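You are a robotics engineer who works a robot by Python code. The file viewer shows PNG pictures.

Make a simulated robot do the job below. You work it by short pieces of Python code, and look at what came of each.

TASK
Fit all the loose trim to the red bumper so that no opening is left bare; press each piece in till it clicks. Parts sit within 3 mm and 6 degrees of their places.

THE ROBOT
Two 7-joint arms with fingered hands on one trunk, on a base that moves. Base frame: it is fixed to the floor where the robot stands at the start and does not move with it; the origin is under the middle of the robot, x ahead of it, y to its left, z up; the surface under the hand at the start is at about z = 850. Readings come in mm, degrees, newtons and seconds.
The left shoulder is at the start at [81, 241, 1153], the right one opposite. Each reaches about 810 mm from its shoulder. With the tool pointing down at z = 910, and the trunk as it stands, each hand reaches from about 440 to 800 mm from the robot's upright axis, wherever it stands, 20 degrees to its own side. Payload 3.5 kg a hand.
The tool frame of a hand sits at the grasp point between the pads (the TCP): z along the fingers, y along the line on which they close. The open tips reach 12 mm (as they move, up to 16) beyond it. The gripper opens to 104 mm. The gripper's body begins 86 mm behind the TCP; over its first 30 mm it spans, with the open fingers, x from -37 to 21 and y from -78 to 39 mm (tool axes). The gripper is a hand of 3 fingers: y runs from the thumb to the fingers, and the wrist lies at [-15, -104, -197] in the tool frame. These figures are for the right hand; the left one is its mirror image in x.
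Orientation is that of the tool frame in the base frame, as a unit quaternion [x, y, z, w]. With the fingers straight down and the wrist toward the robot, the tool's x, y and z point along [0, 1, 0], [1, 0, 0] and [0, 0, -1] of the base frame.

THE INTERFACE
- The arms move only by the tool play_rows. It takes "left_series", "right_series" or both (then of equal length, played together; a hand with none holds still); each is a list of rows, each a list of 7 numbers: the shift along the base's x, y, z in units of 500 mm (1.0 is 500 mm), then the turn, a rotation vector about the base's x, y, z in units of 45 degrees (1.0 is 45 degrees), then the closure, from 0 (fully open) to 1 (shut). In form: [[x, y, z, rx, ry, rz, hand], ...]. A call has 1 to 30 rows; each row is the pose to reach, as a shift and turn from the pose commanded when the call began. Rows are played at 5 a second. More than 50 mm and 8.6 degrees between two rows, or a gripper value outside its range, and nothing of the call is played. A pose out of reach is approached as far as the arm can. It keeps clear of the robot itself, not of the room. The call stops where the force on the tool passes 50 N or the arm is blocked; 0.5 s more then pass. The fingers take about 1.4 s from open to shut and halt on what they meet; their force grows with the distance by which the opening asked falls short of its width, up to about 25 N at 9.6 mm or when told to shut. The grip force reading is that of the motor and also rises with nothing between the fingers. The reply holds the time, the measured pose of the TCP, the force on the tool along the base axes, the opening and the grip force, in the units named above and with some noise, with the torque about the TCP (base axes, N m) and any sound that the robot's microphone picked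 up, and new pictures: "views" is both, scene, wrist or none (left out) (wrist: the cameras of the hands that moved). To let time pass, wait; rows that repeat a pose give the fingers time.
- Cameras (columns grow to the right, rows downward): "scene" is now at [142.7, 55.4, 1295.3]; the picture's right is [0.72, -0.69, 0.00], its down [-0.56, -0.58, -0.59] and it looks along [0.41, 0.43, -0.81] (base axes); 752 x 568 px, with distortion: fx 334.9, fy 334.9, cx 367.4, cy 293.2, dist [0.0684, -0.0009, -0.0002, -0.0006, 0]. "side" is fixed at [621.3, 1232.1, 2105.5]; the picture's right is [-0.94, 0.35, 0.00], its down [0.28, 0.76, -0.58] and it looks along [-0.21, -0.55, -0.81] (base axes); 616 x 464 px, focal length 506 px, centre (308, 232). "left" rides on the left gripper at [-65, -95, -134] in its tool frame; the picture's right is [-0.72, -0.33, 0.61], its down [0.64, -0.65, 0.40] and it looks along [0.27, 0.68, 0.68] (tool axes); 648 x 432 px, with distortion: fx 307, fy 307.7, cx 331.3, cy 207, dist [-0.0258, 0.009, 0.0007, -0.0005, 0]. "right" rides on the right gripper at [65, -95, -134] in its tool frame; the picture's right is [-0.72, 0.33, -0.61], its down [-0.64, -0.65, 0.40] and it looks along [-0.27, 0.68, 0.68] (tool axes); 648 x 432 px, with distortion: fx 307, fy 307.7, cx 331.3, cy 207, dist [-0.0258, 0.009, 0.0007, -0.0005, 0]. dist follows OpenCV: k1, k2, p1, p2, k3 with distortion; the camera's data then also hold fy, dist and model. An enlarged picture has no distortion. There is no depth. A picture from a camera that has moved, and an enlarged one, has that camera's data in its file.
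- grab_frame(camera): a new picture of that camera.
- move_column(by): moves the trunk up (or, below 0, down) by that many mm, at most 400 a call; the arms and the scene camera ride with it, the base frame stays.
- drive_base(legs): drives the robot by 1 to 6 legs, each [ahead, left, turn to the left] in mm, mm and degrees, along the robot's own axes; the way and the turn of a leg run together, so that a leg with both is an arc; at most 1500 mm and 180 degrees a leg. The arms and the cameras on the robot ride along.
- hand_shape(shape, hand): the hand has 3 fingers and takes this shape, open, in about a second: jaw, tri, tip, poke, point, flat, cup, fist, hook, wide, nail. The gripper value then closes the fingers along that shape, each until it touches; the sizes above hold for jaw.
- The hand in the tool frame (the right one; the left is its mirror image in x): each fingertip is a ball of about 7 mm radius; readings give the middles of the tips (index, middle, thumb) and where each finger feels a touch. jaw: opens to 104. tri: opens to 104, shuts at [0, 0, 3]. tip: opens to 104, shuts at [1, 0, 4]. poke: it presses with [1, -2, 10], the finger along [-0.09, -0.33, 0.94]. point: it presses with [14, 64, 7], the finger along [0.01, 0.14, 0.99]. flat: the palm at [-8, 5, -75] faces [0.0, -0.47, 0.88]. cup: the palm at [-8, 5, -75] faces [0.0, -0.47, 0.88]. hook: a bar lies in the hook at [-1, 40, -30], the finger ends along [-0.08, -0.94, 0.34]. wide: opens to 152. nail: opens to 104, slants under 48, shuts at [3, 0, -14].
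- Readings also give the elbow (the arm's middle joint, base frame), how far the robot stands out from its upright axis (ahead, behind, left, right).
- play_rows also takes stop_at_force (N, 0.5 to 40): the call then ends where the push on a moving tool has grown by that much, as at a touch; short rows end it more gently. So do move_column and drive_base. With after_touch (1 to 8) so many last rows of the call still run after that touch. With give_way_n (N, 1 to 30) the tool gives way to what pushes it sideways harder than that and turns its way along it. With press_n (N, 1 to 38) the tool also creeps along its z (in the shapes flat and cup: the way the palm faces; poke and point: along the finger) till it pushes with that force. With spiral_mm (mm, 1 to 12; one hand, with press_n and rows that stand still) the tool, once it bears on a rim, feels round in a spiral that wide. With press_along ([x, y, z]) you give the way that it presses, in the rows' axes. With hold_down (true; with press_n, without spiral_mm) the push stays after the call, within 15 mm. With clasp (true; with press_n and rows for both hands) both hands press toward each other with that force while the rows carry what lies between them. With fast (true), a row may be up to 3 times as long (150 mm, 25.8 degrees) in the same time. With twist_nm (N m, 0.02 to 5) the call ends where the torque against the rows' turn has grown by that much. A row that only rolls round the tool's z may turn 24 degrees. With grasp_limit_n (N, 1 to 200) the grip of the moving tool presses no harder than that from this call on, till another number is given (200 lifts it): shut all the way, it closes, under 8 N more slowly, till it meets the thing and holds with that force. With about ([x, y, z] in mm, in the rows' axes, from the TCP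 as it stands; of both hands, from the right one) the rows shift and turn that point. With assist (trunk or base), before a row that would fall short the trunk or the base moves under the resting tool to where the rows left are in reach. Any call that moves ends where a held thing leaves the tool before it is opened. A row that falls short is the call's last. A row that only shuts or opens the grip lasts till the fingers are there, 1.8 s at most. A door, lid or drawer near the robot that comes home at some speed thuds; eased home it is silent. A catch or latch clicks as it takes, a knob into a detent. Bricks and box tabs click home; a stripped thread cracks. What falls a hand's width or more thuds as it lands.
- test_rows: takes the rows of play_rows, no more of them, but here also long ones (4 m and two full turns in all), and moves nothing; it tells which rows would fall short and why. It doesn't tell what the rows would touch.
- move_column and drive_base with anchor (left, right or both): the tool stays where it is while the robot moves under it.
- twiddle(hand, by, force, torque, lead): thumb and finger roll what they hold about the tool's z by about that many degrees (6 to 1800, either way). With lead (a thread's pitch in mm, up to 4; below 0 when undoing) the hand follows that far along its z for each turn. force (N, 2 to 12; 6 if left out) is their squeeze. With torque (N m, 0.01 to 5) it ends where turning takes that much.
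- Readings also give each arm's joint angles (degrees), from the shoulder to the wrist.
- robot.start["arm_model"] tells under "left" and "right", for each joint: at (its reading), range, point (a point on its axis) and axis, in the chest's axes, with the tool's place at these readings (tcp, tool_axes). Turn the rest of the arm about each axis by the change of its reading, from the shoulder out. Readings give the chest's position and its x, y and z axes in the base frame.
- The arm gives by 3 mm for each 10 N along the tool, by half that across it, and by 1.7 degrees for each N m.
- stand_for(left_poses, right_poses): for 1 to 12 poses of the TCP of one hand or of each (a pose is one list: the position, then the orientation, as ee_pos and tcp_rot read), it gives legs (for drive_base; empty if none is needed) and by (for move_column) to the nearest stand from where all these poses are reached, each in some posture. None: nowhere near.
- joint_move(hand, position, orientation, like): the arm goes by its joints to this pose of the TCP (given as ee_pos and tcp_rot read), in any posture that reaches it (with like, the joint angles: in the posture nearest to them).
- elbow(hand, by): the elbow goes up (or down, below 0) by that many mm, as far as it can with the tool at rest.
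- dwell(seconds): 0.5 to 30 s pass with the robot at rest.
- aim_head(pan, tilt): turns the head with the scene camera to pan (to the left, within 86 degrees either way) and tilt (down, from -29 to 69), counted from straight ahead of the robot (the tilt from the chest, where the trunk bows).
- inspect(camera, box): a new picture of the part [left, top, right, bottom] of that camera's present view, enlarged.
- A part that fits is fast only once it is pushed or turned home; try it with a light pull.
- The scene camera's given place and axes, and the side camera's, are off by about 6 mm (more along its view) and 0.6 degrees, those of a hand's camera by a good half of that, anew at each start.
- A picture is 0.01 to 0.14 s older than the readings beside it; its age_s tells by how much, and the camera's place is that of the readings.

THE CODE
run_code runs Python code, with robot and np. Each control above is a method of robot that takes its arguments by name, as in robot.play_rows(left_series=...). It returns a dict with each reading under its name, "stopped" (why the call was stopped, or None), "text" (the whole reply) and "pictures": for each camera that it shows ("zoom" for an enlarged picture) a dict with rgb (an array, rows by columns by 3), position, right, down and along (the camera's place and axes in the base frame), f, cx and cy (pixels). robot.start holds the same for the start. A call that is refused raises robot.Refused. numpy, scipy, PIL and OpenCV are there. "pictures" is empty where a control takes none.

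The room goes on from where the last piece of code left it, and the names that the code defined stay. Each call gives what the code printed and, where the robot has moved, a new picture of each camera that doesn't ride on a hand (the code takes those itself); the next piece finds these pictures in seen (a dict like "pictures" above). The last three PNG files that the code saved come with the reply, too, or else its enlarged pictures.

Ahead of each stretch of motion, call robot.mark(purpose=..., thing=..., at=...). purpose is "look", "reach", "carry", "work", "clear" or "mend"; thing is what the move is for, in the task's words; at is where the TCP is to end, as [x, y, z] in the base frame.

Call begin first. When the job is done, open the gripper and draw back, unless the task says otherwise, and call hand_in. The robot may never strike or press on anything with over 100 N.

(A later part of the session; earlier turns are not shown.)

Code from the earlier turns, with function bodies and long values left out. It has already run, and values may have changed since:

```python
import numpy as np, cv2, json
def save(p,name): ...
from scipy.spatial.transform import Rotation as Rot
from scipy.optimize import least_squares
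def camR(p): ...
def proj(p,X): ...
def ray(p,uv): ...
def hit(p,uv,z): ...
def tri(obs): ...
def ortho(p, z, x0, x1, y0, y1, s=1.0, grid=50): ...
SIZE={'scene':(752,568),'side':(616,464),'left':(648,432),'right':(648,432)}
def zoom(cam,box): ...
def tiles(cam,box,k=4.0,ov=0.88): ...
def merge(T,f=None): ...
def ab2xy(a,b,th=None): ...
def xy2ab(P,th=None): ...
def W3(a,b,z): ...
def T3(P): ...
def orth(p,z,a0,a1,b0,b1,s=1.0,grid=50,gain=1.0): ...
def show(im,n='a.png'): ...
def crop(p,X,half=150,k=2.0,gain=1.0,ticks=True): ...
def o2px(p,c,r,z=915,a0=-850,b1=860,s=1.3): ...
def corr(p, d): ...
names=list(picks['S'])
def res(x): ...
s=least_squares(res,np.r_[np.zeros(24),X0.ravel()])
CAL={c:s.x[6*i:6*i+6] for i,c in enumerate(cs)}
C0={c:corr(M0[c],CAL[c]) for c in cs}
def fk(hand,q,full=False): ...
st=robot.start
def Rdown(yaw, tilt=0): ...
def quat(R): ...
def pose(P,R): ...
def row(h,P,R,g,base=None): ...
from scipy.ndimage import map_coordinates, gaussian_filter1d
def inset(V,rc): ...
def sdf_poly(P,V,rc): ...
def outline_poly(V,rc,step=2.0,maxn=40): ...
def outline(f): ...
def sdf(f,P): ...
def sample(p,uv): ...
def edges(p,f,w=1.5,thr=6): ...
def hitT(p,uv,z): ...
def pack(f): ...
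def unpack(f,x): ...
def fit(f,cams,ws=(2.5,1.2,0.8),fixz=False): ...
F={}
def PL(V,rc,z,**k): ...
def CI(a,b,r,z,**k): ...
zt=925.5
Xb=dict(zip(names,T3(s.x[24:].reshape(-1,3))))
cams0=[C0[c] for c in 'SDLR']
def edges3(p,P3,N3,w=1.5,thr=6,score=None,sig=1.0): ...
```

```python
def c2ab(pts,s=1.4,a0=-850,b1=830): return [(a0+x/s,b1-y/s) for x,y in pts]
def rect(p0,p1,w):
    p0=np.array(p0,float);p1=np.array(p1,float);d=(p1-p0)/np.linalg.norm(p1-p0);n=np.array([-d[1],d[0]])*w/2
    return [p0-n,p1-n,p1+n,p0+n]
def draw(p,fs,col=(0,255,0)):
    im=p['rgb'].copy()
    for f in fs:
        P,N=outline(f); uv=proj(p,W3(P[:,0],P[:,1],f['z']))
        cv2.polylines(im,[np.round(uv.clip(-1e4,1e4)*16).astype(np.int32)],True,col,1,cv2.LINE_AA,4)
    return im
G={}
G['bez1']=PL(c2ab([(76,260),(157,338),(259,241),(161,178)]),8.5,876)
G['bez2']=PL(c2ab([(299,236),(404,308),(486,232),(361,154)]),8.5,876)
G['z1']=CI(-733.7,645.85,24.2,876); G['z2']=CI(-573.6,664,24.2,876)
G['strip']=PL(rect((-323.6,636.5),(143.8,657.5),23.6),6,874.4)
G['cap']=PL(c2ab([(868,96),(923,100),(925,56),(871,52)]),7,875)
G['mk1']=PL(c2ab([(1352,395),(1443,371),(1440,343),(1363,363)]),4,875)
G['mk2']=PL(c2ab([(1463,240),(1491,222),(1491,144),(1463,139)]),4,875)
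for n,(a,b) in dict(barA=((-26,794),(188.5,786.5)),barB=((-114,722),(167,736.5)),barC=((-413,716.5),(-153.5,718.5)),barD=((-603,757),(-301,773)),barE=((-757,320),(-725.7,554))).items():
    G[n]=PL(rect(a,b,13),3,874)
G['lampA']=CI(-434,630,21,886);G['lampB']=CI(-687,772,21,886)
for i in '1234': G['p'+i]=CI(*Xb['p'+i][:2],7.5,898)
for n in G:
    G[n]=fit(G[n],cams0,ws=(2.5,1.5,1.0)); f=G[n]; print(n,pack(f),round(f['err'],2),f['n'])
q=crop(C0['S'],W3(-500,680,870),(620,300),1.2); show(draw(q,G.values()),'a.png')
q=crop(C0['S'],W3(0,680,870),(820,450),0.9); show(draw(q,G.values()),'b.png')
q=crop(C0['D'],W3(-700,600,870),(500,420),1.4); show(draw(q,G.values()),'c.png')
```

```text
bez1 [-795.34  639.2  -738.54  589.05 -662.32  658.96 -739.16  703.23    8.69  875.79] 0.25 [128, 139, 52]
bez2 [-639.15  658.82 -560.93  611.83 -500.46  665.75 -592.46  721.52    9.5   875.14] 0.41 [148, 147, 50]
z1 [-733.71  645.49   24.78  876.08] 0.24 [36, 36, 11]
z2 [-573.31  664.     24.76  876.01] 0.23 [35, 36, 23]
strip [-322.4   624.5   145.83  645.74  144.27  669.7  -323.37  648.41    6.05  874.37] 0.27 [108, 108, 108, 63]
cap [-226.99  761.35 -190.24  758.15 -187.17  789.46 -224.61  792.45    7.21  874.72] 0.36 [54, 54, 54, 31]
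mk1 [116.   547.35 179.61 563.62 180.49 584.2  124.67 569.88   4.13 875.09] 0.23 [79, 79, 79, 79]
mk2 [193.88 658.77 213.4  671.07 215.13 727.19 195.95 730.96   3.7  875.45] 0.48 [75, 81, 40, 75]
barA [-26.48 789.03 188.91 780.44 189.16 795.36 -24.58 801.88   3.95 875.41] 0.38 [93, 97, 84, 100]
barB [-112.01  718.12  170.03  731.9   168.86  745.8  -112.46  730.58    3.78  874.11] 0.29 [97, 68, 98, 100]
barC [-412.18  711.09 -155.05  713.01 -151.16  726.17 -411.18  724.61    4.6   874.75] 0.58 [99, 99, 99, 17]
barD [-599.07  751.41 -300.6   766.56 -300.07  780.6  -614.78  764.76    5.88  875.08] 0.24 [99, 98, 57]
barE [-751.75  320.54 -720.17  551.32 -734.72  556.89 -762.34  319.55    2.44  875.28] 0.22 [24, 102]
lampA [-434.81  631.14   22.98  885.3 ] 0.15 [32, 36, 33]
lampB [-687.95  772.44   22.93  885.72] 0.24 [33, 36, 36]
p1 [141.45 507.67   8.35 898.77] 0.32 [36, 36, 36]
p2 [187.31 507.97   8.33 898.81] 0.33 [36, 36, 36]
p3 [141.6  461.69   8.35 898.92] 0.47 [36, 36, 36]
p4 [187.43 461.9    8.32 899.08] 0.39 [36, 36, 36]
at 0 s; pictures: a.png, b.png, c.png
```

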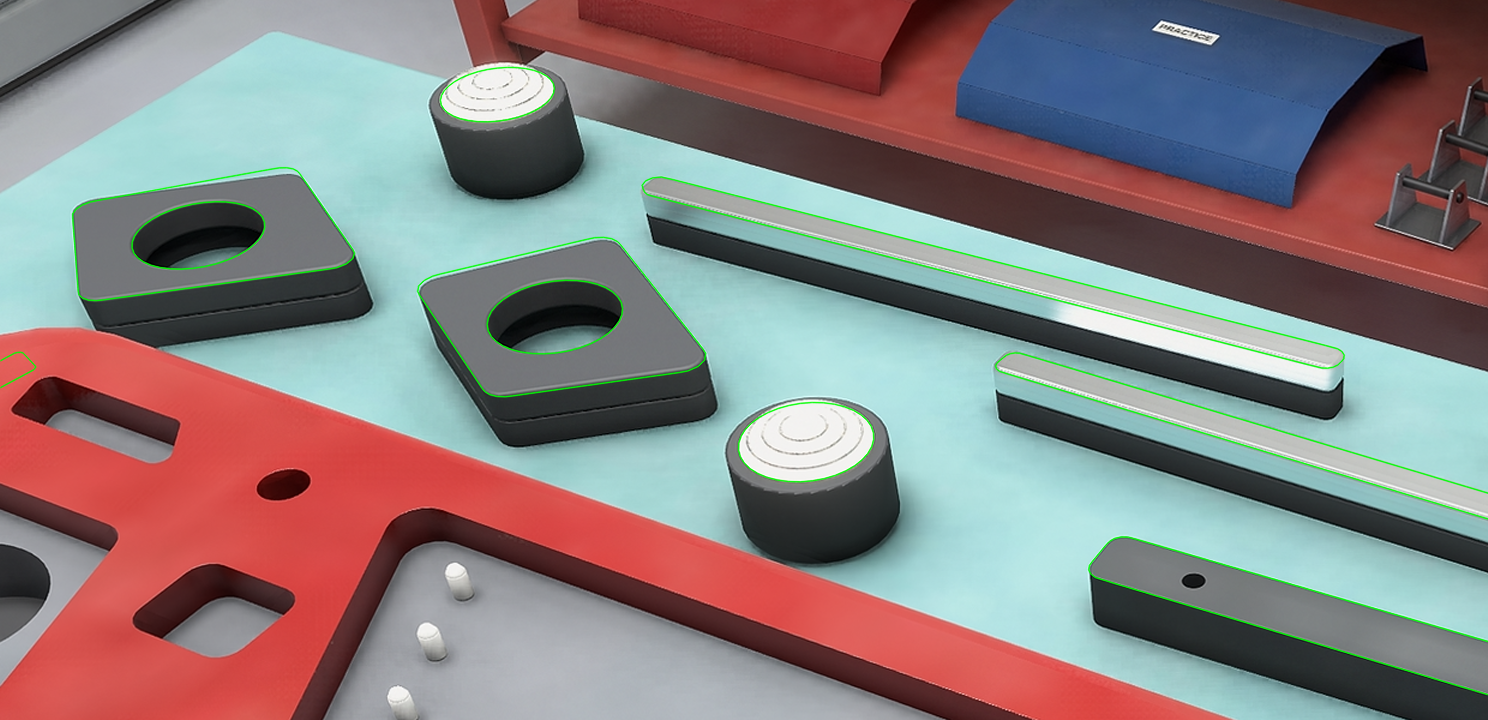

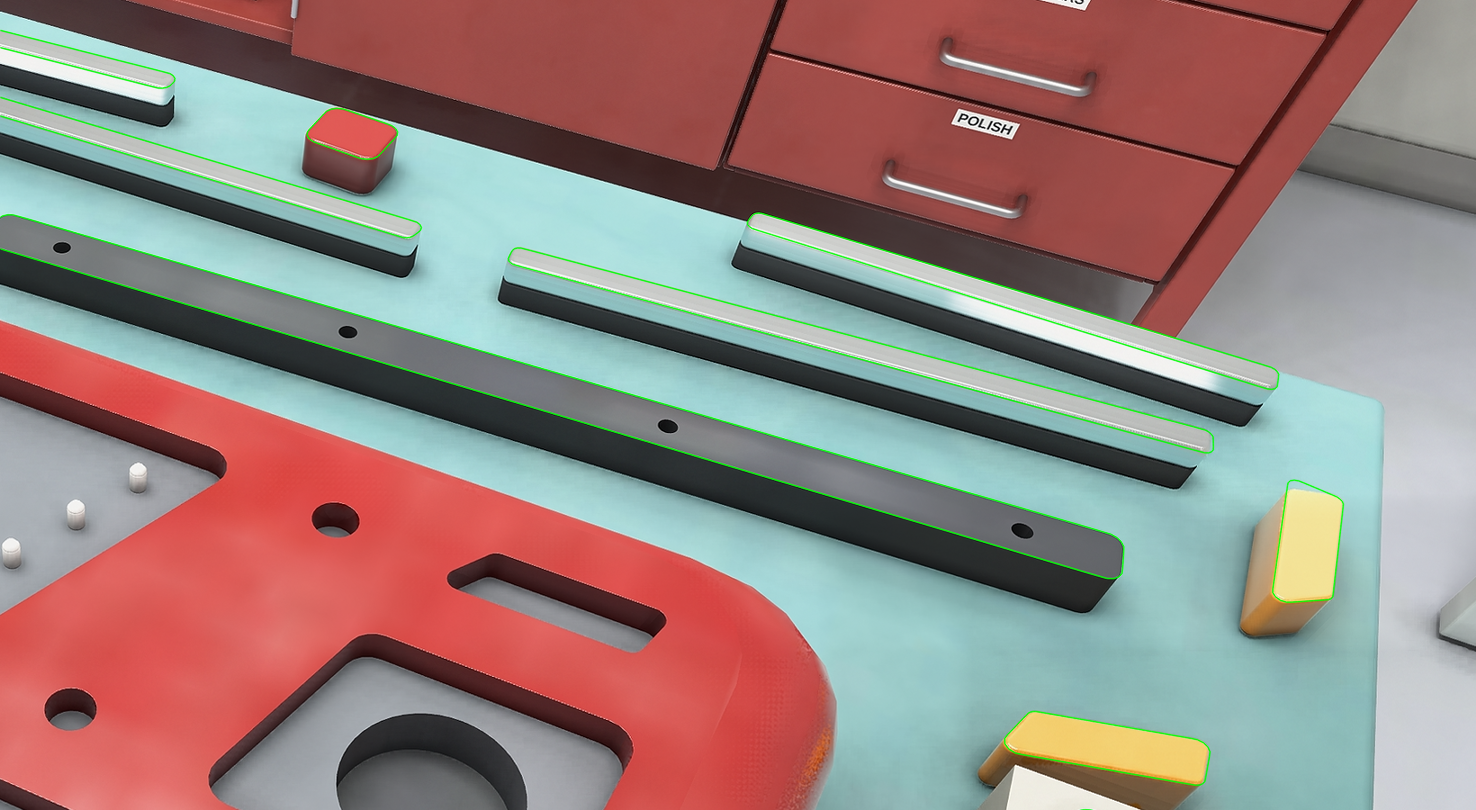

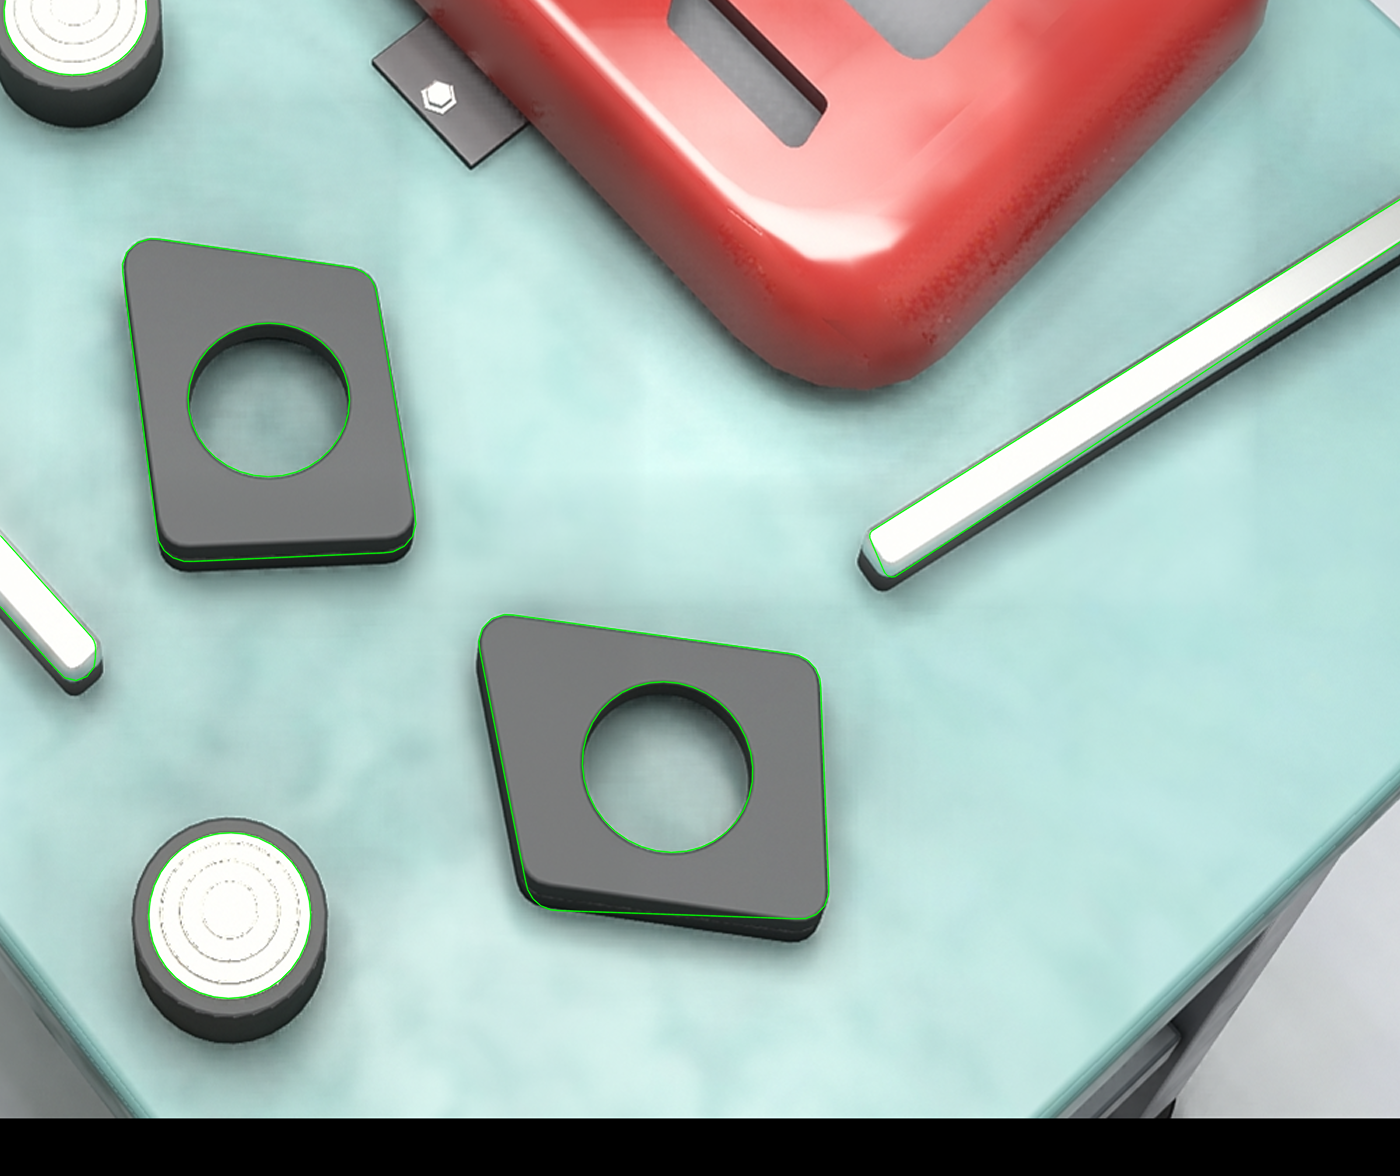

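```python
from scipy.spatial import ConvexHull
RT=np.array([W3(1,0,0),W3(0,1,0),W3(0,0,1)]).T   # table axes in base frame
def Rz(d): return Rot.from_euler('z',d,degrees=True).as_matrix()
def fine_outline(sh,step=1.5,maxn=45):
    if 'r' in sh:
        n=int(np.clip(2*np.pi*sh['r']/0.8,36,90)); a=(np.arange(n)+.5)*2*np.pi/n; N=np.c_[np.cos(a),np.sin(a)]; return np.asarray(sh.get('c',(0,0)))+sh['r']*N,N
    return outline_poly(sh['V'],sh['rc'],step,maxn)
def sdf3(sh,X):
    f=dict(sh); f.setdefault('c',(0,0)); d=sdf(f,X[:,:2]); return np.maximum(d,np.maximum(sh['z0']-X[:,2],X[:,2]-sh['z1']))
def sil(model,C):
    # silhouette samples (part frame) seen from C: points, outward normals, tangents
    Ps,Ns,Ts=[],[],[]
    for si,sh in enumerate(model):
        P,N=fine_outline(sh); T=np.c_[-N[:,1],N[:,0],np.zeros(len(N))]; N3=np.c_[N,np.zeros(len(N))]; Z=np.array([0,0,1.])
        p_,n_,t_=[],[],[]
        if sh.get('ring'):
            p_.append(np.c_[P,np.full(len(P),sh['z1'])]);n_.append(N3);t_.append(T)
        else:
            face=((C[:2]-P)*N).sum(1)
            for top in (1,0):
                bv=sh.get('bt' if top else 'bb',0); z=sh['z1']-bv if top else sh['z0']+bv
                Q=np.c_[P-bv*N,np.full(len(P),z)]; v=C-Q; vn=(v*N3).sum(1); vz=v[:,2]
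                m=(N3*vz[:,None]-Z*vn[:,None]); m/=np.linalg.norm(m,axis=1)[:,None]
                k=(face<0) if top else (face>0)
                if sh.get('notop' if top else 'nobot'): continue
                p_.append((Q+bv*m)[k]);n_.append(m[k]);t_.append(T[k])
            for i in np.where(face*np.roll(face,-1)<0)[0]:
                j=(i+1)%len(P); w=face[i]/(face[i]-face[j]); p=P[i]*(1-w)+P[j]*w; n=N[i]*(1-w)+N[j]*w; n/=np.linalg.norm(n)
                if np.linalg.norm(P[i]-P[j])>6: continue
                zs=np.arange(sh['z0']+sh.get('bb',0)+.5,sh['z1']-sh.get('bt',0),0.8)
                p_.append(np.c_[np.tile(p,(len(zs),1)),zs]);n_.append(np.tile(np.r_[n,0],(len(zs),1)));t_.append(np.tile(Z,(len(zs),1)))
        if not p_: continue
        p_,n_,t_=map(np.concatenate,(p_,n_,t_)); vis=np.ones(len(p_),bool)
        if len(p_)==0: continue
        d=C-p_; d/=np.linalg.norm(d,axis=1)[:,None]
        for sj,o in enumerate(model):
            if sj==si or o.get('ring'): continue
            for s_ in np.arange(1,70,2.): vis&=sdf3(o,p_+s_*d)>-0.3
        Ps.append(p_[vis]);Ns.append(n_[vis]);Ts.append(t_[vis])
    return map(np.concatenate,(Ps,Ns,Ts))
def track(model,P,R,cams,dof='xyz',ws=(2.5,1.5,1.0,0.7),prior=(3,3,3,3,3,3),occ=None,thr=5,score=None,verbose=False):
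    # P,R: part pose in base frame. dof letters: x y z shifts, X Y Z turns, along the table axes
    P=np.array(P,float);R=np.array(R,float); idx=['xyzXYZ'.index(c) for c in dof]; tot=np.zeros(6)
    for w in ws:
        O=[]
        for p in cams:
            q,n,t=sil(model,R.T@(p['position']-P)); Q=P+q@R.T; Nw=n@R.T
            uv,L,ok,tt=edges3(p,Q,Nw,w,thr,score)
            if occ is not None: ok&=~occ(Q,p['position'])
            dt=proj(p,Q+.1*t@R.T)-proj(p,Q); n2=np.c_[-dt[:,1],dt[:,0]]; n2/=np.linalg.norm(n2,axis=1)[:,None]
            O.append((p,q[ok],uv[ok],n2[ok],L[ok]))
        def upd(x):
            d=np.zeros(6); d[idx]=x; return P+RT@d[:3],Rot.from_rotvec(RT@np.radians(d[3:])).as_matrix()@R,d
        def r(x):
            P2,R2,d=upd(x)
            return np.concatenate([((proj(p,P2+q@R2.T)-uv)*n2).sum(1)/np.sqrt(1+(L*0.15)**2) for p,q,uv,n2,L in O if len(q)]+[((tot+d)/np.array(prior))[idx]])
        s=least_squares(r,np.zeros(len(idx)),loss='cauchy',f_scale=0.8 if w>1.2 else 0.5); P,R,d=upd(s.x); tot+=d
    info=dict(n=[len(o[1]) for o in O],inl=int((np.abs(s.fun)<0.8).sum()),err=round(float(np.median(np.abs(s.fun))),2),moved=tot)
    return P,R,info
def drawm(p,model,P,R,col=(0,255,0),im=None,occ=None):
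    im=p['rgb'].copy() if im is None else im
    q,n,t=sil(model,R.T@(p['position']-P)); Q=P+q@R.T
    if occ is not None: Q=Q[~occ(Q,p['position'])]
    for u in proj(p,Q):
        if abs(u).max()<1e4: cv2.circle(im,(int(u[0]*16),int(u[1]*16)),12,col,-1,cv2.LINE_AA,4)
    return im
def eul(R): return Rot.from_matrix(RT.T@R).as_euler('xyz',degrees=True)
def mont(ims,cols=None):
    cols=cols or len(ims); h=max(i.shape[0] for i in ims); w=max(i.shape[1] for i in ims)
    out=np.zeros((h*int(np.ceil(len(ims)/cols)),w*cols,3),np.uint8)
    for k,i in enumerate(ims): out[k//cols*h:k//cols*h+i.shape[0],k%cols*w:k%cols*w+i.shape[1]]=i
    return out
def cropmm(p,X,mm,px=400,gain=1.0):
    d=np.dot(np.asarray(X)-p['position'],p['along']); half=mm/2*p['f']/d
    return crop(p,X,half,px/2/half,gain)
# rack tops
G['rackP']=fit(PL([(118.5,439),(210.5,439),(210.5,531),(118.5,531)],0.3,889),cams0); print(pack(G['rackP']),G['rackP']['err'])
G['rackS']=fit(PL([(121,321.5),(209,321.5),(209,409.5),(121,409.5)],0.3,870),cams0,ws=(4,2.5,1.2,.8)); print(pack(G['rackS']),G['rackS']['err'])
ims=[]
for model,X in [([dict(r=8.6,z0=0,z1=10,bt=1.5)],W3(187.4,461.9,889.5)),([dict(r=11.5,z0=0,z1=10,bt=1.5),dict(r=6.93,z1=10.3,ring=1)],W3(187.6,388.3,871.4)),([dict(r=3.2,z0=0,z1=10,notop=1)],W3(-181,489,913.5))]:
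    P,R,info=track(model,X,RT,cams0[:3]); print(T3(P),info)
    for p in cams0[:2]:
        q=cropmm(p,P+[0,0,5],40,450); ims.append(drawm(q,model,P,R))
show(mont(ims,2))
```

```text
[118.77 438.83 210.52 439.56 209.96 531.01 118.39 530.64  -0.64 890.1 ] 0.29422828886602526
[119.93 319.55 211.04 320.22 210.5  411.46 119.3  410.78  -0.17 872.28] 0.17992381998949594
[187.67 462.25 889.29] {'n': [81, 86, 0], 'inl': 118, 'err': 0.54, 'moved': array([ 0.27,  0.35, -0.21,  0.  ,  0.  ,  0.  ])}
[187.67 388.15 871.19] {'n': [163, 143, 0], 'inl': 216, 'err': 0.5, 'moved': array([ 0.07, -0.15, -0.21,  0.  ,  0.  ,  0.  ])}
[-178.01  488.86  915.36] {'n': [17, 25, 42], 'inl': 52, 'err': 0.62, 'moved': array([ 2.99, -0.14,  1.86,  0.  ,  0.  ,  0.  ])}
at 0 s; pictures: a.png
```

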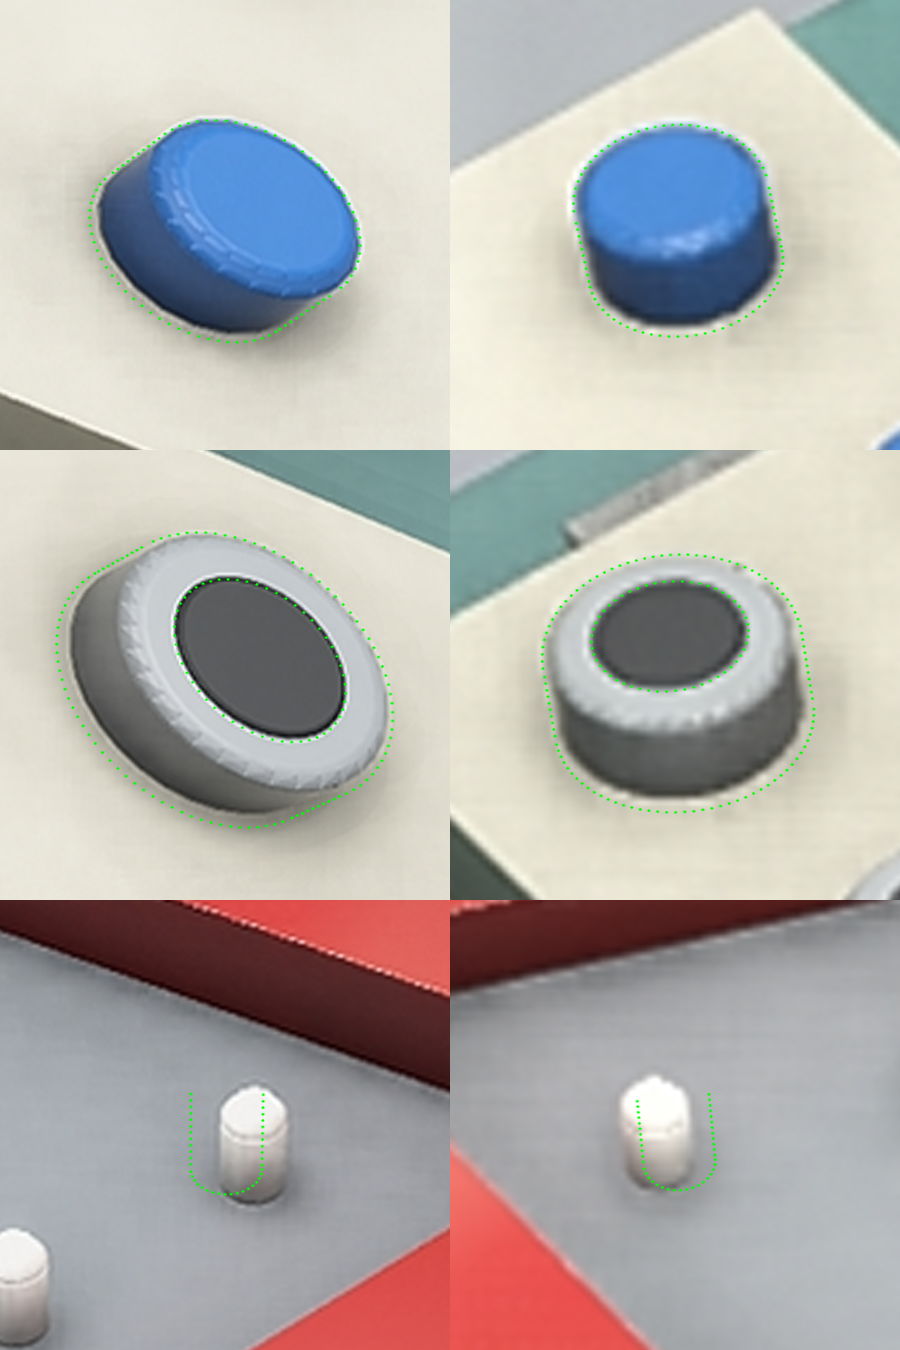

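```python
def tips(r,h):
    R=Rot.from_quat(r[h+'_tcp_rot']).as_matrix(); return np.array(r[h+'_ee_pos'])+np.array(r[h+'_fingertips'])@R.T
def circ(im,p,X,rad,col=(255,0,0)):
    u=proj(p,X); d=np.dot(X-p['position'],p['along'])
    v=(X-p['position']); v/=np.linalg.norm(v); e1=np.cross(v,[0,0,1.]);e1/=np.linalg.norm(e1);e2=np.cross(v,e1)
    a=np.linspace(0,2*np.pi,40); uv=proj(p,X+rad*(np.outer(np.cos(a),e1)+np.outer(np.sin(a),e2)))
    cv2.polylines(im,[np.round(uv.clip(-1e4,1e4)*16).astype(np.int32)],True,col,1,cv2.LINE_AA,4); return im
def look(cam,X,mm,cal=None,pose=None):
    # enlarged picture about point X, at least mm wide
    p=pose or robot.grab_frame(camera=cam)['pictures'][cam]
    key={'scene':'S','side':'D','left':'L','right':'R'}[cam]
    pc=corr(p,CAL[key]); u=proj(pc,X); d=np.dot(np.asarray(X)-pc['position'],pc['along']); W,H=SIZE[cam]
    hh=max(mm/2*p['f']/d,H/12); hw=hh*W/H; hw=min(hw,W/2); hh=min(hh,H/2)
    u=np.clip(u,[hw,hh],[W-hw,H-hh])
    z=zoom(cam,[u[0]-hw,u[1]-hh,u[0]+hw,u[1]+hh]); z={k:(np.array(v) if isinstance(v,list) else v) for k,v in z.items()}
    q=corr(z,CAL[key]); q['raw']={k:z[k] for k in('position','right','down','along')}; q['key']=key
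    return q
ims=[]
for cam,h,ii,mm in [('left','left',[0,1],50),('left','left',[2],50),('side','left',[0,1,2],160),('side','right',[0,1,2],160)]:
    T_=tips(st,h)[ii]; q=look(cam,T_.mean(0),mm); im=q['rgb'].copy()
    for X in T_: circ(im,q,X,7)
    ims.append(im)
show(mont(ims,2))
PEG=[]
pm=[dict(r=2.9,z0=0,z1=8,notop=1)]
so=orth(C0['D'],913.5,-480,-140,360,510,3,10); show(so,'b.png')
```

```text
at 0 s; pictures: a.png, b.png
```

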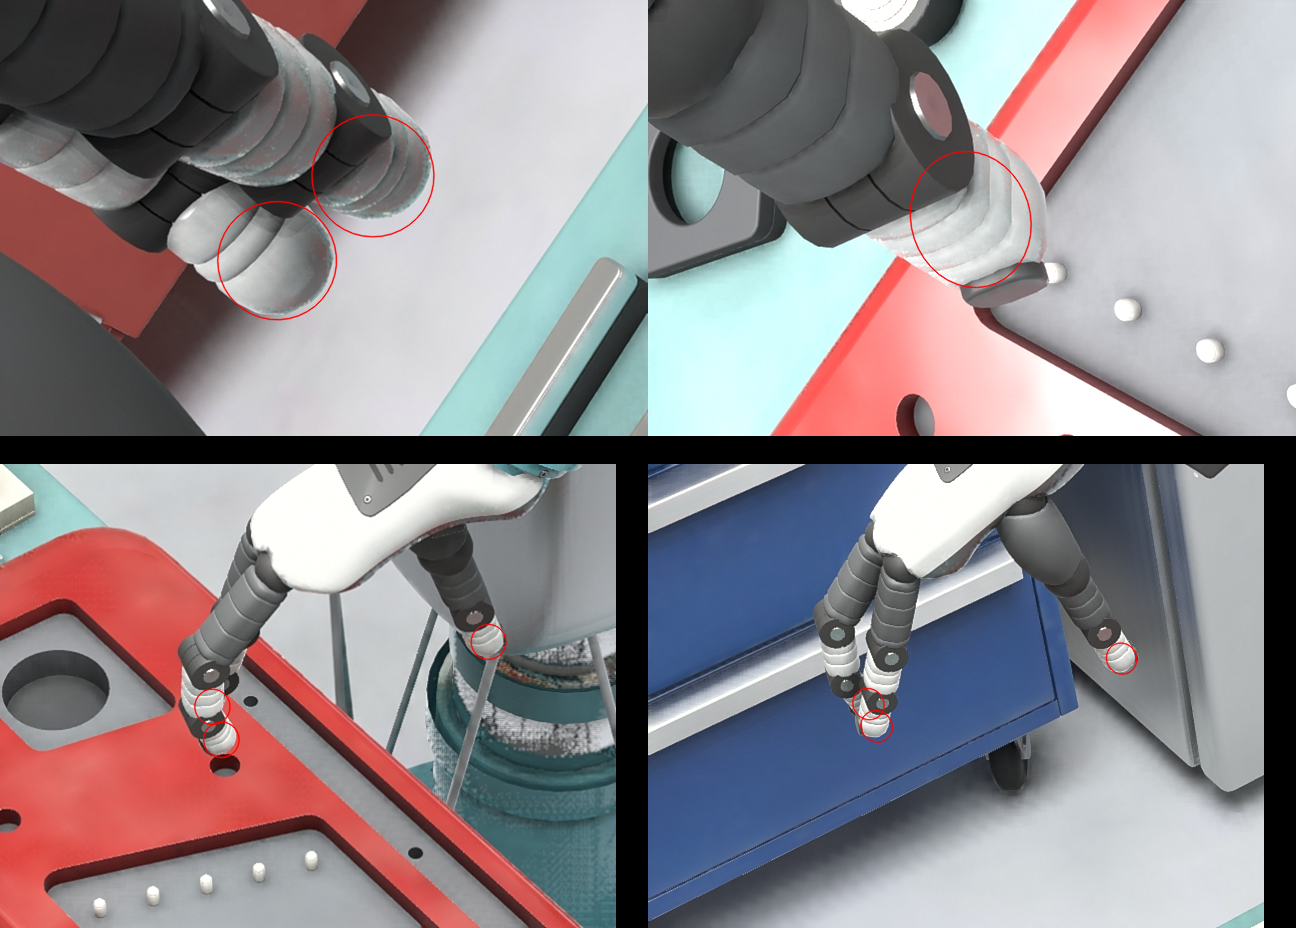

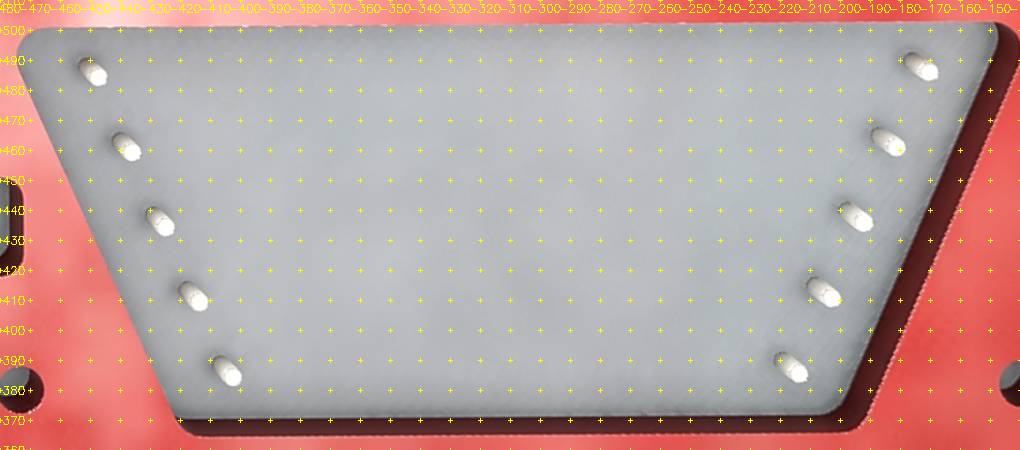

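```python
pm=[dict(r=3.0,z0=0,z1=8,notop=1)]
g0=[(-405.5,387.5),(-417,412.5),(-428,437.5),(-439,462.5),(-450,487.5),(-219,389),(-208,414),(-197,439),(-186,464),(-175,489)]
PEG=[];ims=[]
for a,b in g0:
    P,R,info=track(pm,W3(a,b,913.5),RT,cams0[:3],dof='xy',ws=(1.5,1,.7)); PEG.append(T3(P)); print(T3(P),info['inl'],info['err'])
PEG=np.array(PEG); print('mid',(PEG[:5]+PEG[5:])[:,:2]/2,'span',np.linalg.norm(PEG[5:]-PEG[:5],axis=1))
for k in (0,9):
  for p in cams0[:2]:
    q=cropmm(p,W3(*PEG[k])+[0,0,5],24,260); im=drawm(q,pm,W3(*PEG[k]),RT)
    for zz in (8,10,12): cv2.drawMarker(im,tuple(int(v) for v in proj(q,W3(*PEG[k])+[0,0,zz])),(255,0,0),0,5)
    ims.append(im)
# bumper frame
BTH=np.degrees(np.arctan2(*(F['t4']['c']-F['t1']['c'])[::-1])); print('bumper turn',BTH, np.degrees(np.arctan2(*(F['k2']['c']-F['k1']['c'])[::-1])))
def local(f,c,shr):
    V=(f['V']-c)@Rz(BTH)[:2,:2]; I,N=inset(V,shr); return dict(V=I,rc=f['rc']-shr)
def box(L,Wd,rc): return dict(V=np.array([(-L/2,-Wd/2),(L/2,-Wd/2),(L/2,Wd/2),(-L/2,Wd/2)]),rc=rc)
MOD={};TGT={};SRC={}
def cen(f): return f['V'].mean(0)
for n,pk,c in [('bez1','bezL',F['k1']['c']),('bez2','bezR',F['k2']['c']),('mk1','markR',cen(F['markR'])),('mk2','markL',cen(F['markL'])),('cap','capP',cen(F['capP'])),('strip','stripP',cen(F['stripP']))]:
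    MOD[n]=[dict(local(F[pk],c,0.5),z0=0,z1={'b':26,'s':24.3}.get(n[0],25.5),bt=0 if n=='strip' else 1.5)]; TGT[n]=np.r_[c,913.5]
for n in('bez1','bez2'): MOD[n].append(dict(r=24.77,z1=26,ring=1))
for i in range(4): MOD['strip'].append(dict(r=3.8,c=((i-1.5)*132.9,0),z1=24.3,ring=1))
span=np.linalg.norm(PEG[5:]-PEG[:5],axis=1)
for i,n in enumerate(['barA','barE','barC','barB','barD']):
    MOD[n]=[dict(box(span[i]+28,14,4),z0=0,z1=26,bt=2)]; TGT[n]=(PEG[i]+PEG[5+i])/2
for n in('lampA','lampB'): MOD[n]=[dict(r=27.5,z0=0,z1=35.3,bt=1.5),dict(r=22.95,z1=35.3,ring=1)]
init=dict(bez1=(-733.7,645.5,42.5),bez2=(-573.3,664,148.8),mk1=(150.2,566.3,14.3),mk2=(204.5,695.5,-91.8),cap=(-207.3,775.4,-4.8),strip=(-88.9,647.1,2.6),
 barA=(81.6,791.5,-2.1),barB=(28.6,731.5,2.9),barC=(-283,718.7,0.4),barD=(-452,765.7,2.9),barE=(-741.5,437,82.6),lampA=(-434.8,631.1,0),lampB=(-688,772.4,0))
for n,(a,b,th) in init.items():
    cs_=[C0['D']] if n=='barE' else cams0
    P,R,info=track(MOD[n],W3(a,b,850),RT@Rz(th),cs_,dof='xy' if 'lamp' in n else ('xyZ' if n=='barE' else 'xyzZ')); SRC[n]=(P,R); print(n,T3(P),eul(R)[2].round(2),info)
show(mont(ims,4))
ims=[]
for n,X in [('barA',(-107,0,12)),('barA',(107,0,12)),('mk2',(0,0,12)),('cap',(0,0,12)),('bez2',(0,0,12)),('lampA',(0,0,16))]:
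    P,R=SRC[n]
    for p in cams0[:2]:
        q=cropmm(p,P+R@X,{'bez2':150,'lampA':80,'mk2':80}.get(n,60),350); ims.append(drawm(q,MOD[n],P,R))
show(mont(ims,4),'b.png')
```

```text
[-406.34  388.62  913.5 ] 72 0.36
[-418.15  413.73  913.5 ] 90 0.52
[-429.24  438.55  913.5 ] 88 0.47
[-440.38  463.46  913.5 ] 89 0.47
[-451.18  487.98  913.5 ] 90 0.41
[-219.11  390.13  913.5 ] 100 0.35
[-208.39  415.14  913.5 ] 103 0.31
[-197.59  440.16  913.5 ] 102 0.37
[-186.77  465.19  913.5 ] 101 0.39
[-176.01  490.16  913.5 ] 99 0.39
mid [[-312.72  389.38]
 [-313.27  414.43]
 [-313.41  439.36]
 [-313.58  464.33]
 [-313.6   489.07]] span [187.24 209.77 231.65 253.62 275.18]
bumper turn 0.39916739585453587 0.39183768567723676
bez1 [-733.96  645.65  850.44] 42.66 {'n': [276, 318, 133, 0], 'inl': 647, 'err': 0.34, 'moved': array([-0.26,  0.15,  0.44,  0.  ,  0.  ,  0.16])}
bez2 [-573.48  664.09  850.23] 149.03 {'n': [304, 320, 163, 0], 'inl': 687, 'err': 0.33, 'moved': array([-0.18,  0.09,  0.23,  0.  ,  0.  ,  0.23])}
mk1 [149.92 566.07 850.58] 14.89 {'n': [128, 159, 155, 134], 'inl': 493, 'err': 0.33, 'moved': array([-0.28, -0.23,  0.58,  0.  ,  0.  ,  0.59])}
mk2 [204.53 695.5  854.39] -92.93 {'n': [113, 136, 115, 160], 'inl': 449, 'err': 0.32, 'moved': array([ 0.03, -0.  ,  4.39,  0.  ,  0.  , -1.13])}
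cap [-207.37  775.01  850.36] -5.45 {'n': [124, 128, 124, 67], 'inl': 374, 'err': 0.35, 'moved': array([-0.07, -0.39,  0.36,  0.  ,  0.  , -0.65])}
strip [-88.91 647.06 850.14] 2.59 {'n': [295, 282, 323, 173], 'inl': 1033, 'err': 0.3, 'moved': array([-0.01, -0.04,  0.14,  0.  ,  0.  , -0.01])}
barA [ 81.71 790.73 851.97] -1.76 {'n': [113, 150, 157, 144], 'inl': 445, 'err': 0.33, 'moved': array([ 0.11, -0.77,  1.97,  0.  ,  0.  ,  0.34])}
barB [ 28.52 730.51 850.29] 3.12 {'n': [138, 105, 171, 159], 'inl': 478, 'err': 0.26, 'moved': array([-0.08, -0.99,  0.29,  0.  ,  0.  ,  0.22])}
barC [-282.57  718.47  849.59] 0.4 {'n': [124, 119, 165, 46], 'inl': 393, 'err': 0.29, 'moved': array([ 0.43, -0.23, -0.41,  0.  ,  0.  , -0.  ])}
barD [-451.57  764.66  850.91] 2.87 {'n': [139, 122, 88, 0], 'inl': 323, 'err': 0.22, 'moved': array([ 0.43, -1.04,  0.91,  0.  ,  0.  , -0.03])}
barE [-742.3   438.33  850.  ] 82.47 {'n': [132], 'inl': 116, 'err': 0.4, 'moved': array([-0.8 ,  1.33,  0.  ,  0.  ,  0.  , -0.13])}
lampA [-434.71  631.12  850.  ] 0.0 {'n': [244, 257, 199, 0], 'inl': 633, 'err': 0.33, 'moved': array([0.09, 0.02, 0.  , 0.  , 0.  , 0.  ])}
lampB [-687.8   772.39  850.  ] 0.0 {'n': [222, 258, 262, 0], 'inl': 630, 'err': 0.36, 'moved': array([ 0.2 , -0.01,  0.  ,  0.  ,  0.  ,  0.  ])}
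at 0 s; pictures: a.png, b.png
```

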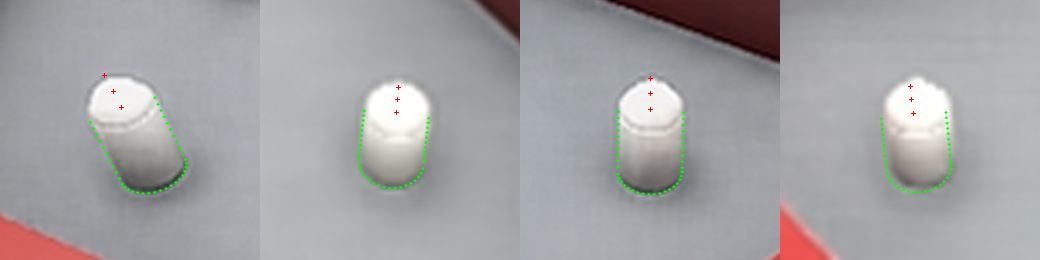

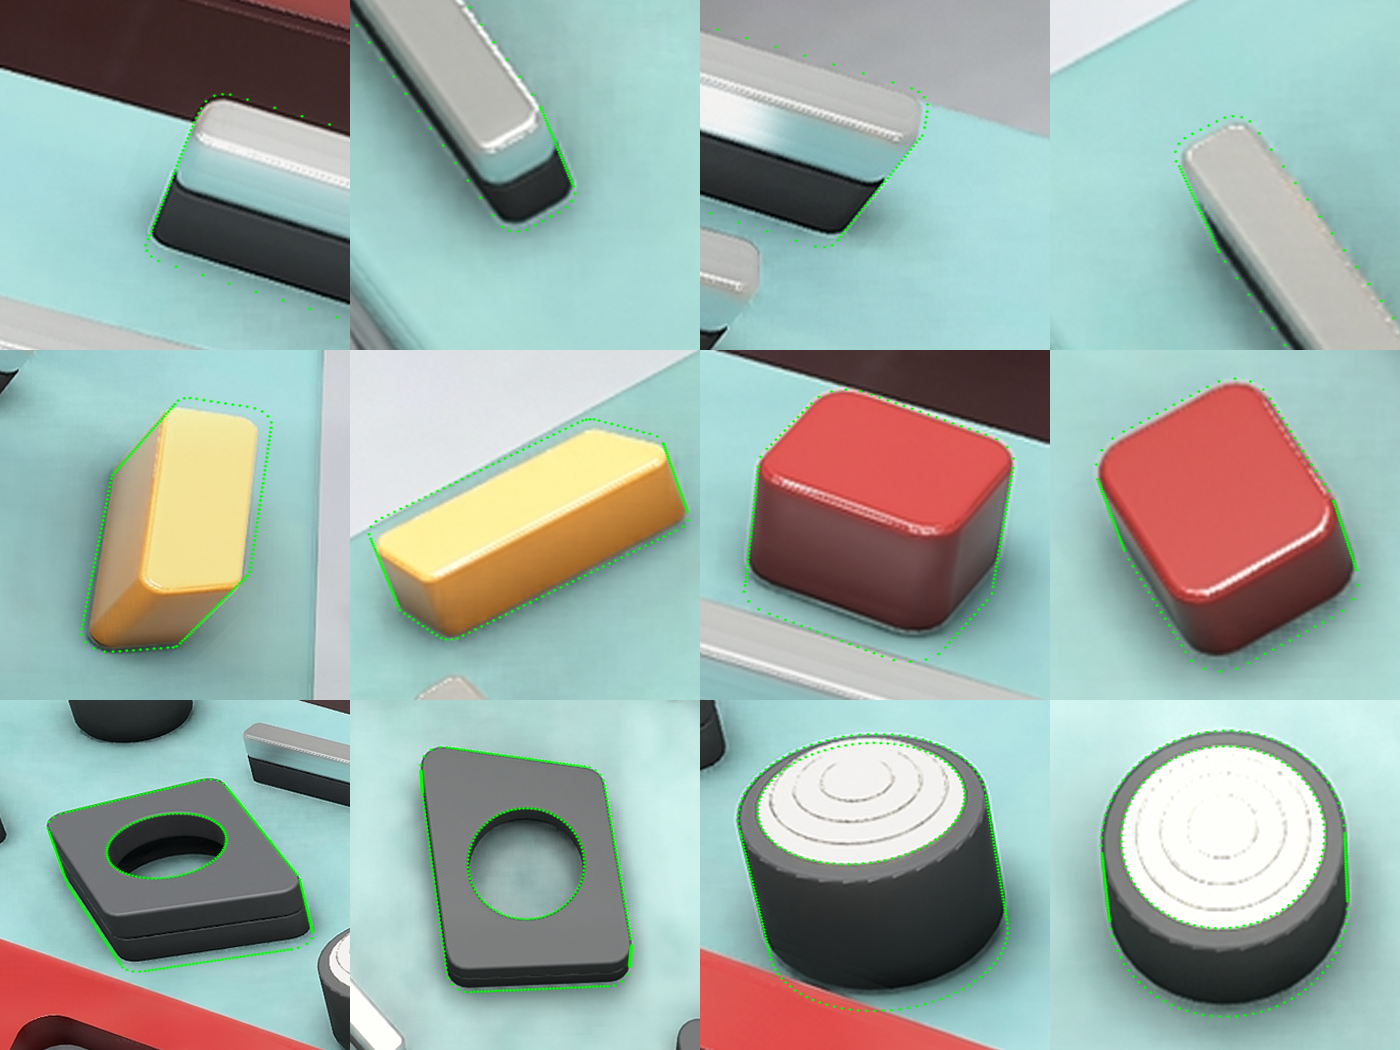

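```python
def grow(sh,g,dh=0,dl=0):
    s=dict(sh); s['z1']=sh['z1']+dh
    if sh.get('ring'): return s
    if 'r' in sh: s['r']=sh['r']+g
    else:
        s['V']=inset(sh['V'],-g)[0]; s['rc']=sh['rc']+g; s['V']=s['V']+np.c_[np.sign(s['V'][:,0])*dl,np.zeros(len(s['V']))]
    return s
def sizefit(n,cams,usel=False,zfix=None):
    model=MOD[n];P,R=SRC[n];P=P.copy()
    if zfix: P[2]=zfix
    tot=np.zeros(3)
    for w in (1.8,1.2,.8,.6):
        O=[]
        for p in cams:
            q,nn,t=sil(model,R.T@(p['position']-P)); Q=P+q@R.T
            uv,L,ok,tt=edges3(p,Q,nn@R.T,w,5)
            dt=proj(p,Q+.1*t@R.T)-proj(p,Q); n2=np.c_[-dt[:,1],dt[:,0]]; n2/=np.linalg.norm(n2,axis=1)[:,None]
            nh=nn*[1,1,0]; nh/=np.linalg.norm(nh,axis=1)[:,None]+1e-9; f=dict(model[0]);f.setdefault('c',(0,0))
            outer=(sdf(f,q[:,:2])>-2.6)
            O.append((p,q[ok],uv[ok],n2[ok],(nh*outer[:,None])[ok]))
        def r(x):
            P2=P+RT@x[:3];R2=Rz(x[3])@R
            return np.concatenate([((proj(p,P2+(q+x[4]*nh+np.outer(q[:,2]/model[0]['z1'],[0,0,x[5]])+np.outer(np.sign(q[:,0]),[x[6],0,0]))@R2.T)-uv)*n2).sum(1) for p,q,uv,n2,nh in O if len(q)]+[x*np.array([.1,.1,100 if zfix else .1,.1,.1,.1,.1 if usel else 100])])
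        s=least_squares(r,np.zeros(7),loss='cauchy',f_scale=.5);x=s.x
        P=P+RT@x[:3];R=Rz(x[3])@R;model=[grow(sh,*x[4:]) for sh in model];tot+=x[4:]
    return model,P,R,tot,np.median(np.abs(s.fun)),(np.abs(s.fun)<.8).mean()
for n in MOD:
    for sh in MOD[n]: sh['z1']-=4.2
    SRC[n][0][2]=854.3
for n in MOD:
    if n=='barE': continue
    m,P,R,tot,e,inl=sizefit(n,cams0,usel='bar' in n); print(n,T3(P),eul(R)[2].round(2),'grow,dh,dl',tot,'h',round(m[0]['z1'],2),round(e,2),round(inl,2))
    G['fit'+n]=(m,P,R)
```

```text
bez1 [-733.83  645.55  854.92] 42.63 grow,dh,dl [-0.07 -0.44  0.12] h 21.36 0.24 0.92
bez2 [-573.4   664.06  854.98] 149.04 grow,dh,dl [-0.   -0.57 -0.01] h 21.23 0.21 0.93
mk1 [149.9  566.28 856.08] 14.6 grow,dh,dl [-0.38 -1.04  0.33] h 20.26 0.29 0.91
mk2 [204.6  695.6  855.02] -91.62 grow,dh,dl [-0.53  0.35  0.36] h 21.65 0.22 0.92
cap [-207.41  775.11  856.51] -5.2 grow,dh,dl [-0.   -2.29 -0.  ] h 19.01 0.32 0.88
strip [-88.88 647.04 854.55] 2.6 grow,dh,dl [-0.25 -0.11  0.38] h 19.99 0.32 0.94
barA [ 81.71 790.77 855.7 ] -1.76 grow,dh,dl [-0.22  0.47  0.15] h 22.27 0.19 0.87
barC [-282.28  717.63  854.45] 0.43 grow,dh,dl [-0.4   0.61  0.12] h 22.41 0.22 0.85
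barB [ 28.08 729.81 855.  ] 3.03 grow,dh,dl [-0.25  0.31 -0.16] h 22.11 0.43 0.87
barD [-451.85  765.07  854.31] 2.92 grow,dh,dl [-0.66  0.91  0.76] h 22.71 0.13 0.92
lampA [-434.74  631.11  856.64] 0.03 grow,dh,dl [ 0.22 -2.55  0.01] h 28.55 0.19 0.97
lampB [-687.85  772.38  856.28] -0.53 grow,dh,dl [ 0.2 -2.  -0. ] h 29.1 0.28 0.96
at 0 s; pictures: none, as the robot has not moved
```

```python
import re
TABZ=854.7
for n in MOD:
    if n!='barE':
        m,P,R=G['fit'+n]; SRC[n]=(P.copy(),R)
    SRC[n][0][2]=TABZ
for n in MOD:
    if 'bar' in n:
        i=['barA','barE','barC','barB','barD'].index(n); MOD[n]=[dict(box([187.6,209.6,231.6,253.6,275.4][i]+27.5,13.3,3.7),z0=0,z1=22.4,bt=2)]
    elif 'lamp' in n: MOD[n]=[dict(r=27.65,z0=0,z1=30.6,bt=1.5,bb=2),dict(r=22.95,z1=30.6,ring=1)]
    elif 'bez' in n:
        for sh in MOD[n]: sh['z1']=21.5
    elif n=='strip':
        MOD[n]=[grow(sh,-.15,0,.2) for sh in MOD[n]]
        for sh in MOD[n]: sh['z1']=19.8
    else:
        if 'mk' in n: MOD[n]=[grow(MOD[n][0],-.25,0,.2)]
        MOD[n][0].update(z1=21.5,bb=1.5)
def short(r,h):
    t=r.get(h+' hand would fall short'); return t if t else 'ok'
def tst(h,poses):
    r=robot.test_rows(**{h+'_series':[row(h,P,R,0) for P,R in poses]}); return short(r,h)[:150]
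for x in (320,350,375,400):
    ys=[-200,-100,-50,0,50,100,150,200]
    print(x,tst('right',[([600,-200,935],Rdown(0))]+[([x,y,935],Rdown(0)) for y in ys][1:]))
for x in (350,375,400):
    print('from far',x,[(y,tst('right',[([700,-200,935],Rdown(0)),([550,y,935],Rdown(0)),([x,y,935],Rdown(0))])[:90]) for y in (0,70,140,200)])
```

```text
320 row 2, 3, 4, 5, 6, 7, 8 (row 2: joint 4 at its end (1 is at the shoulder); short by 81.0 mm and 0.0 degrees; no clear posture reaches the last pose fr
350 row 2, 8 (row 2: joint 4 at its end (1 is at the shoulder); short by 44.0 mm and 0.0 degrees; no clear posture reaches the last pose from here; it doe
375 row 2, 8 (row 2: joint 4 at its end (1 is at the shoulder); short by 10.0 mm and 0.0 degrees; the last pose is in reach with the trunk moved by 100.0 
400 ok
from far 350 [(0, 'ok'), (70, 'ok'), (140, 'ok'), (200, 'row 2, 3 (row 2: joint 2 at its end (1 is at the shoulder); short by 22.0 mm and 0.0 degre')]
from far 375 [(0, 'ok'), (70, 'ok'), (140, 'ok'), (200, 'row 2, 3 (row 2: joint 2 at its end (1 is at the shoulder); short by 22.0 mm and 0.0 degre')]
from far 400 [(0, 'ok'), (70, 'ok'), (140, 'ok'), (200, 'row 2, 3 (row 2: joint 2 at its end (1 is at the shoulder); short by 22.0 mm and 0.0 degre')]
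at 0 s; pictures: scene, side
```

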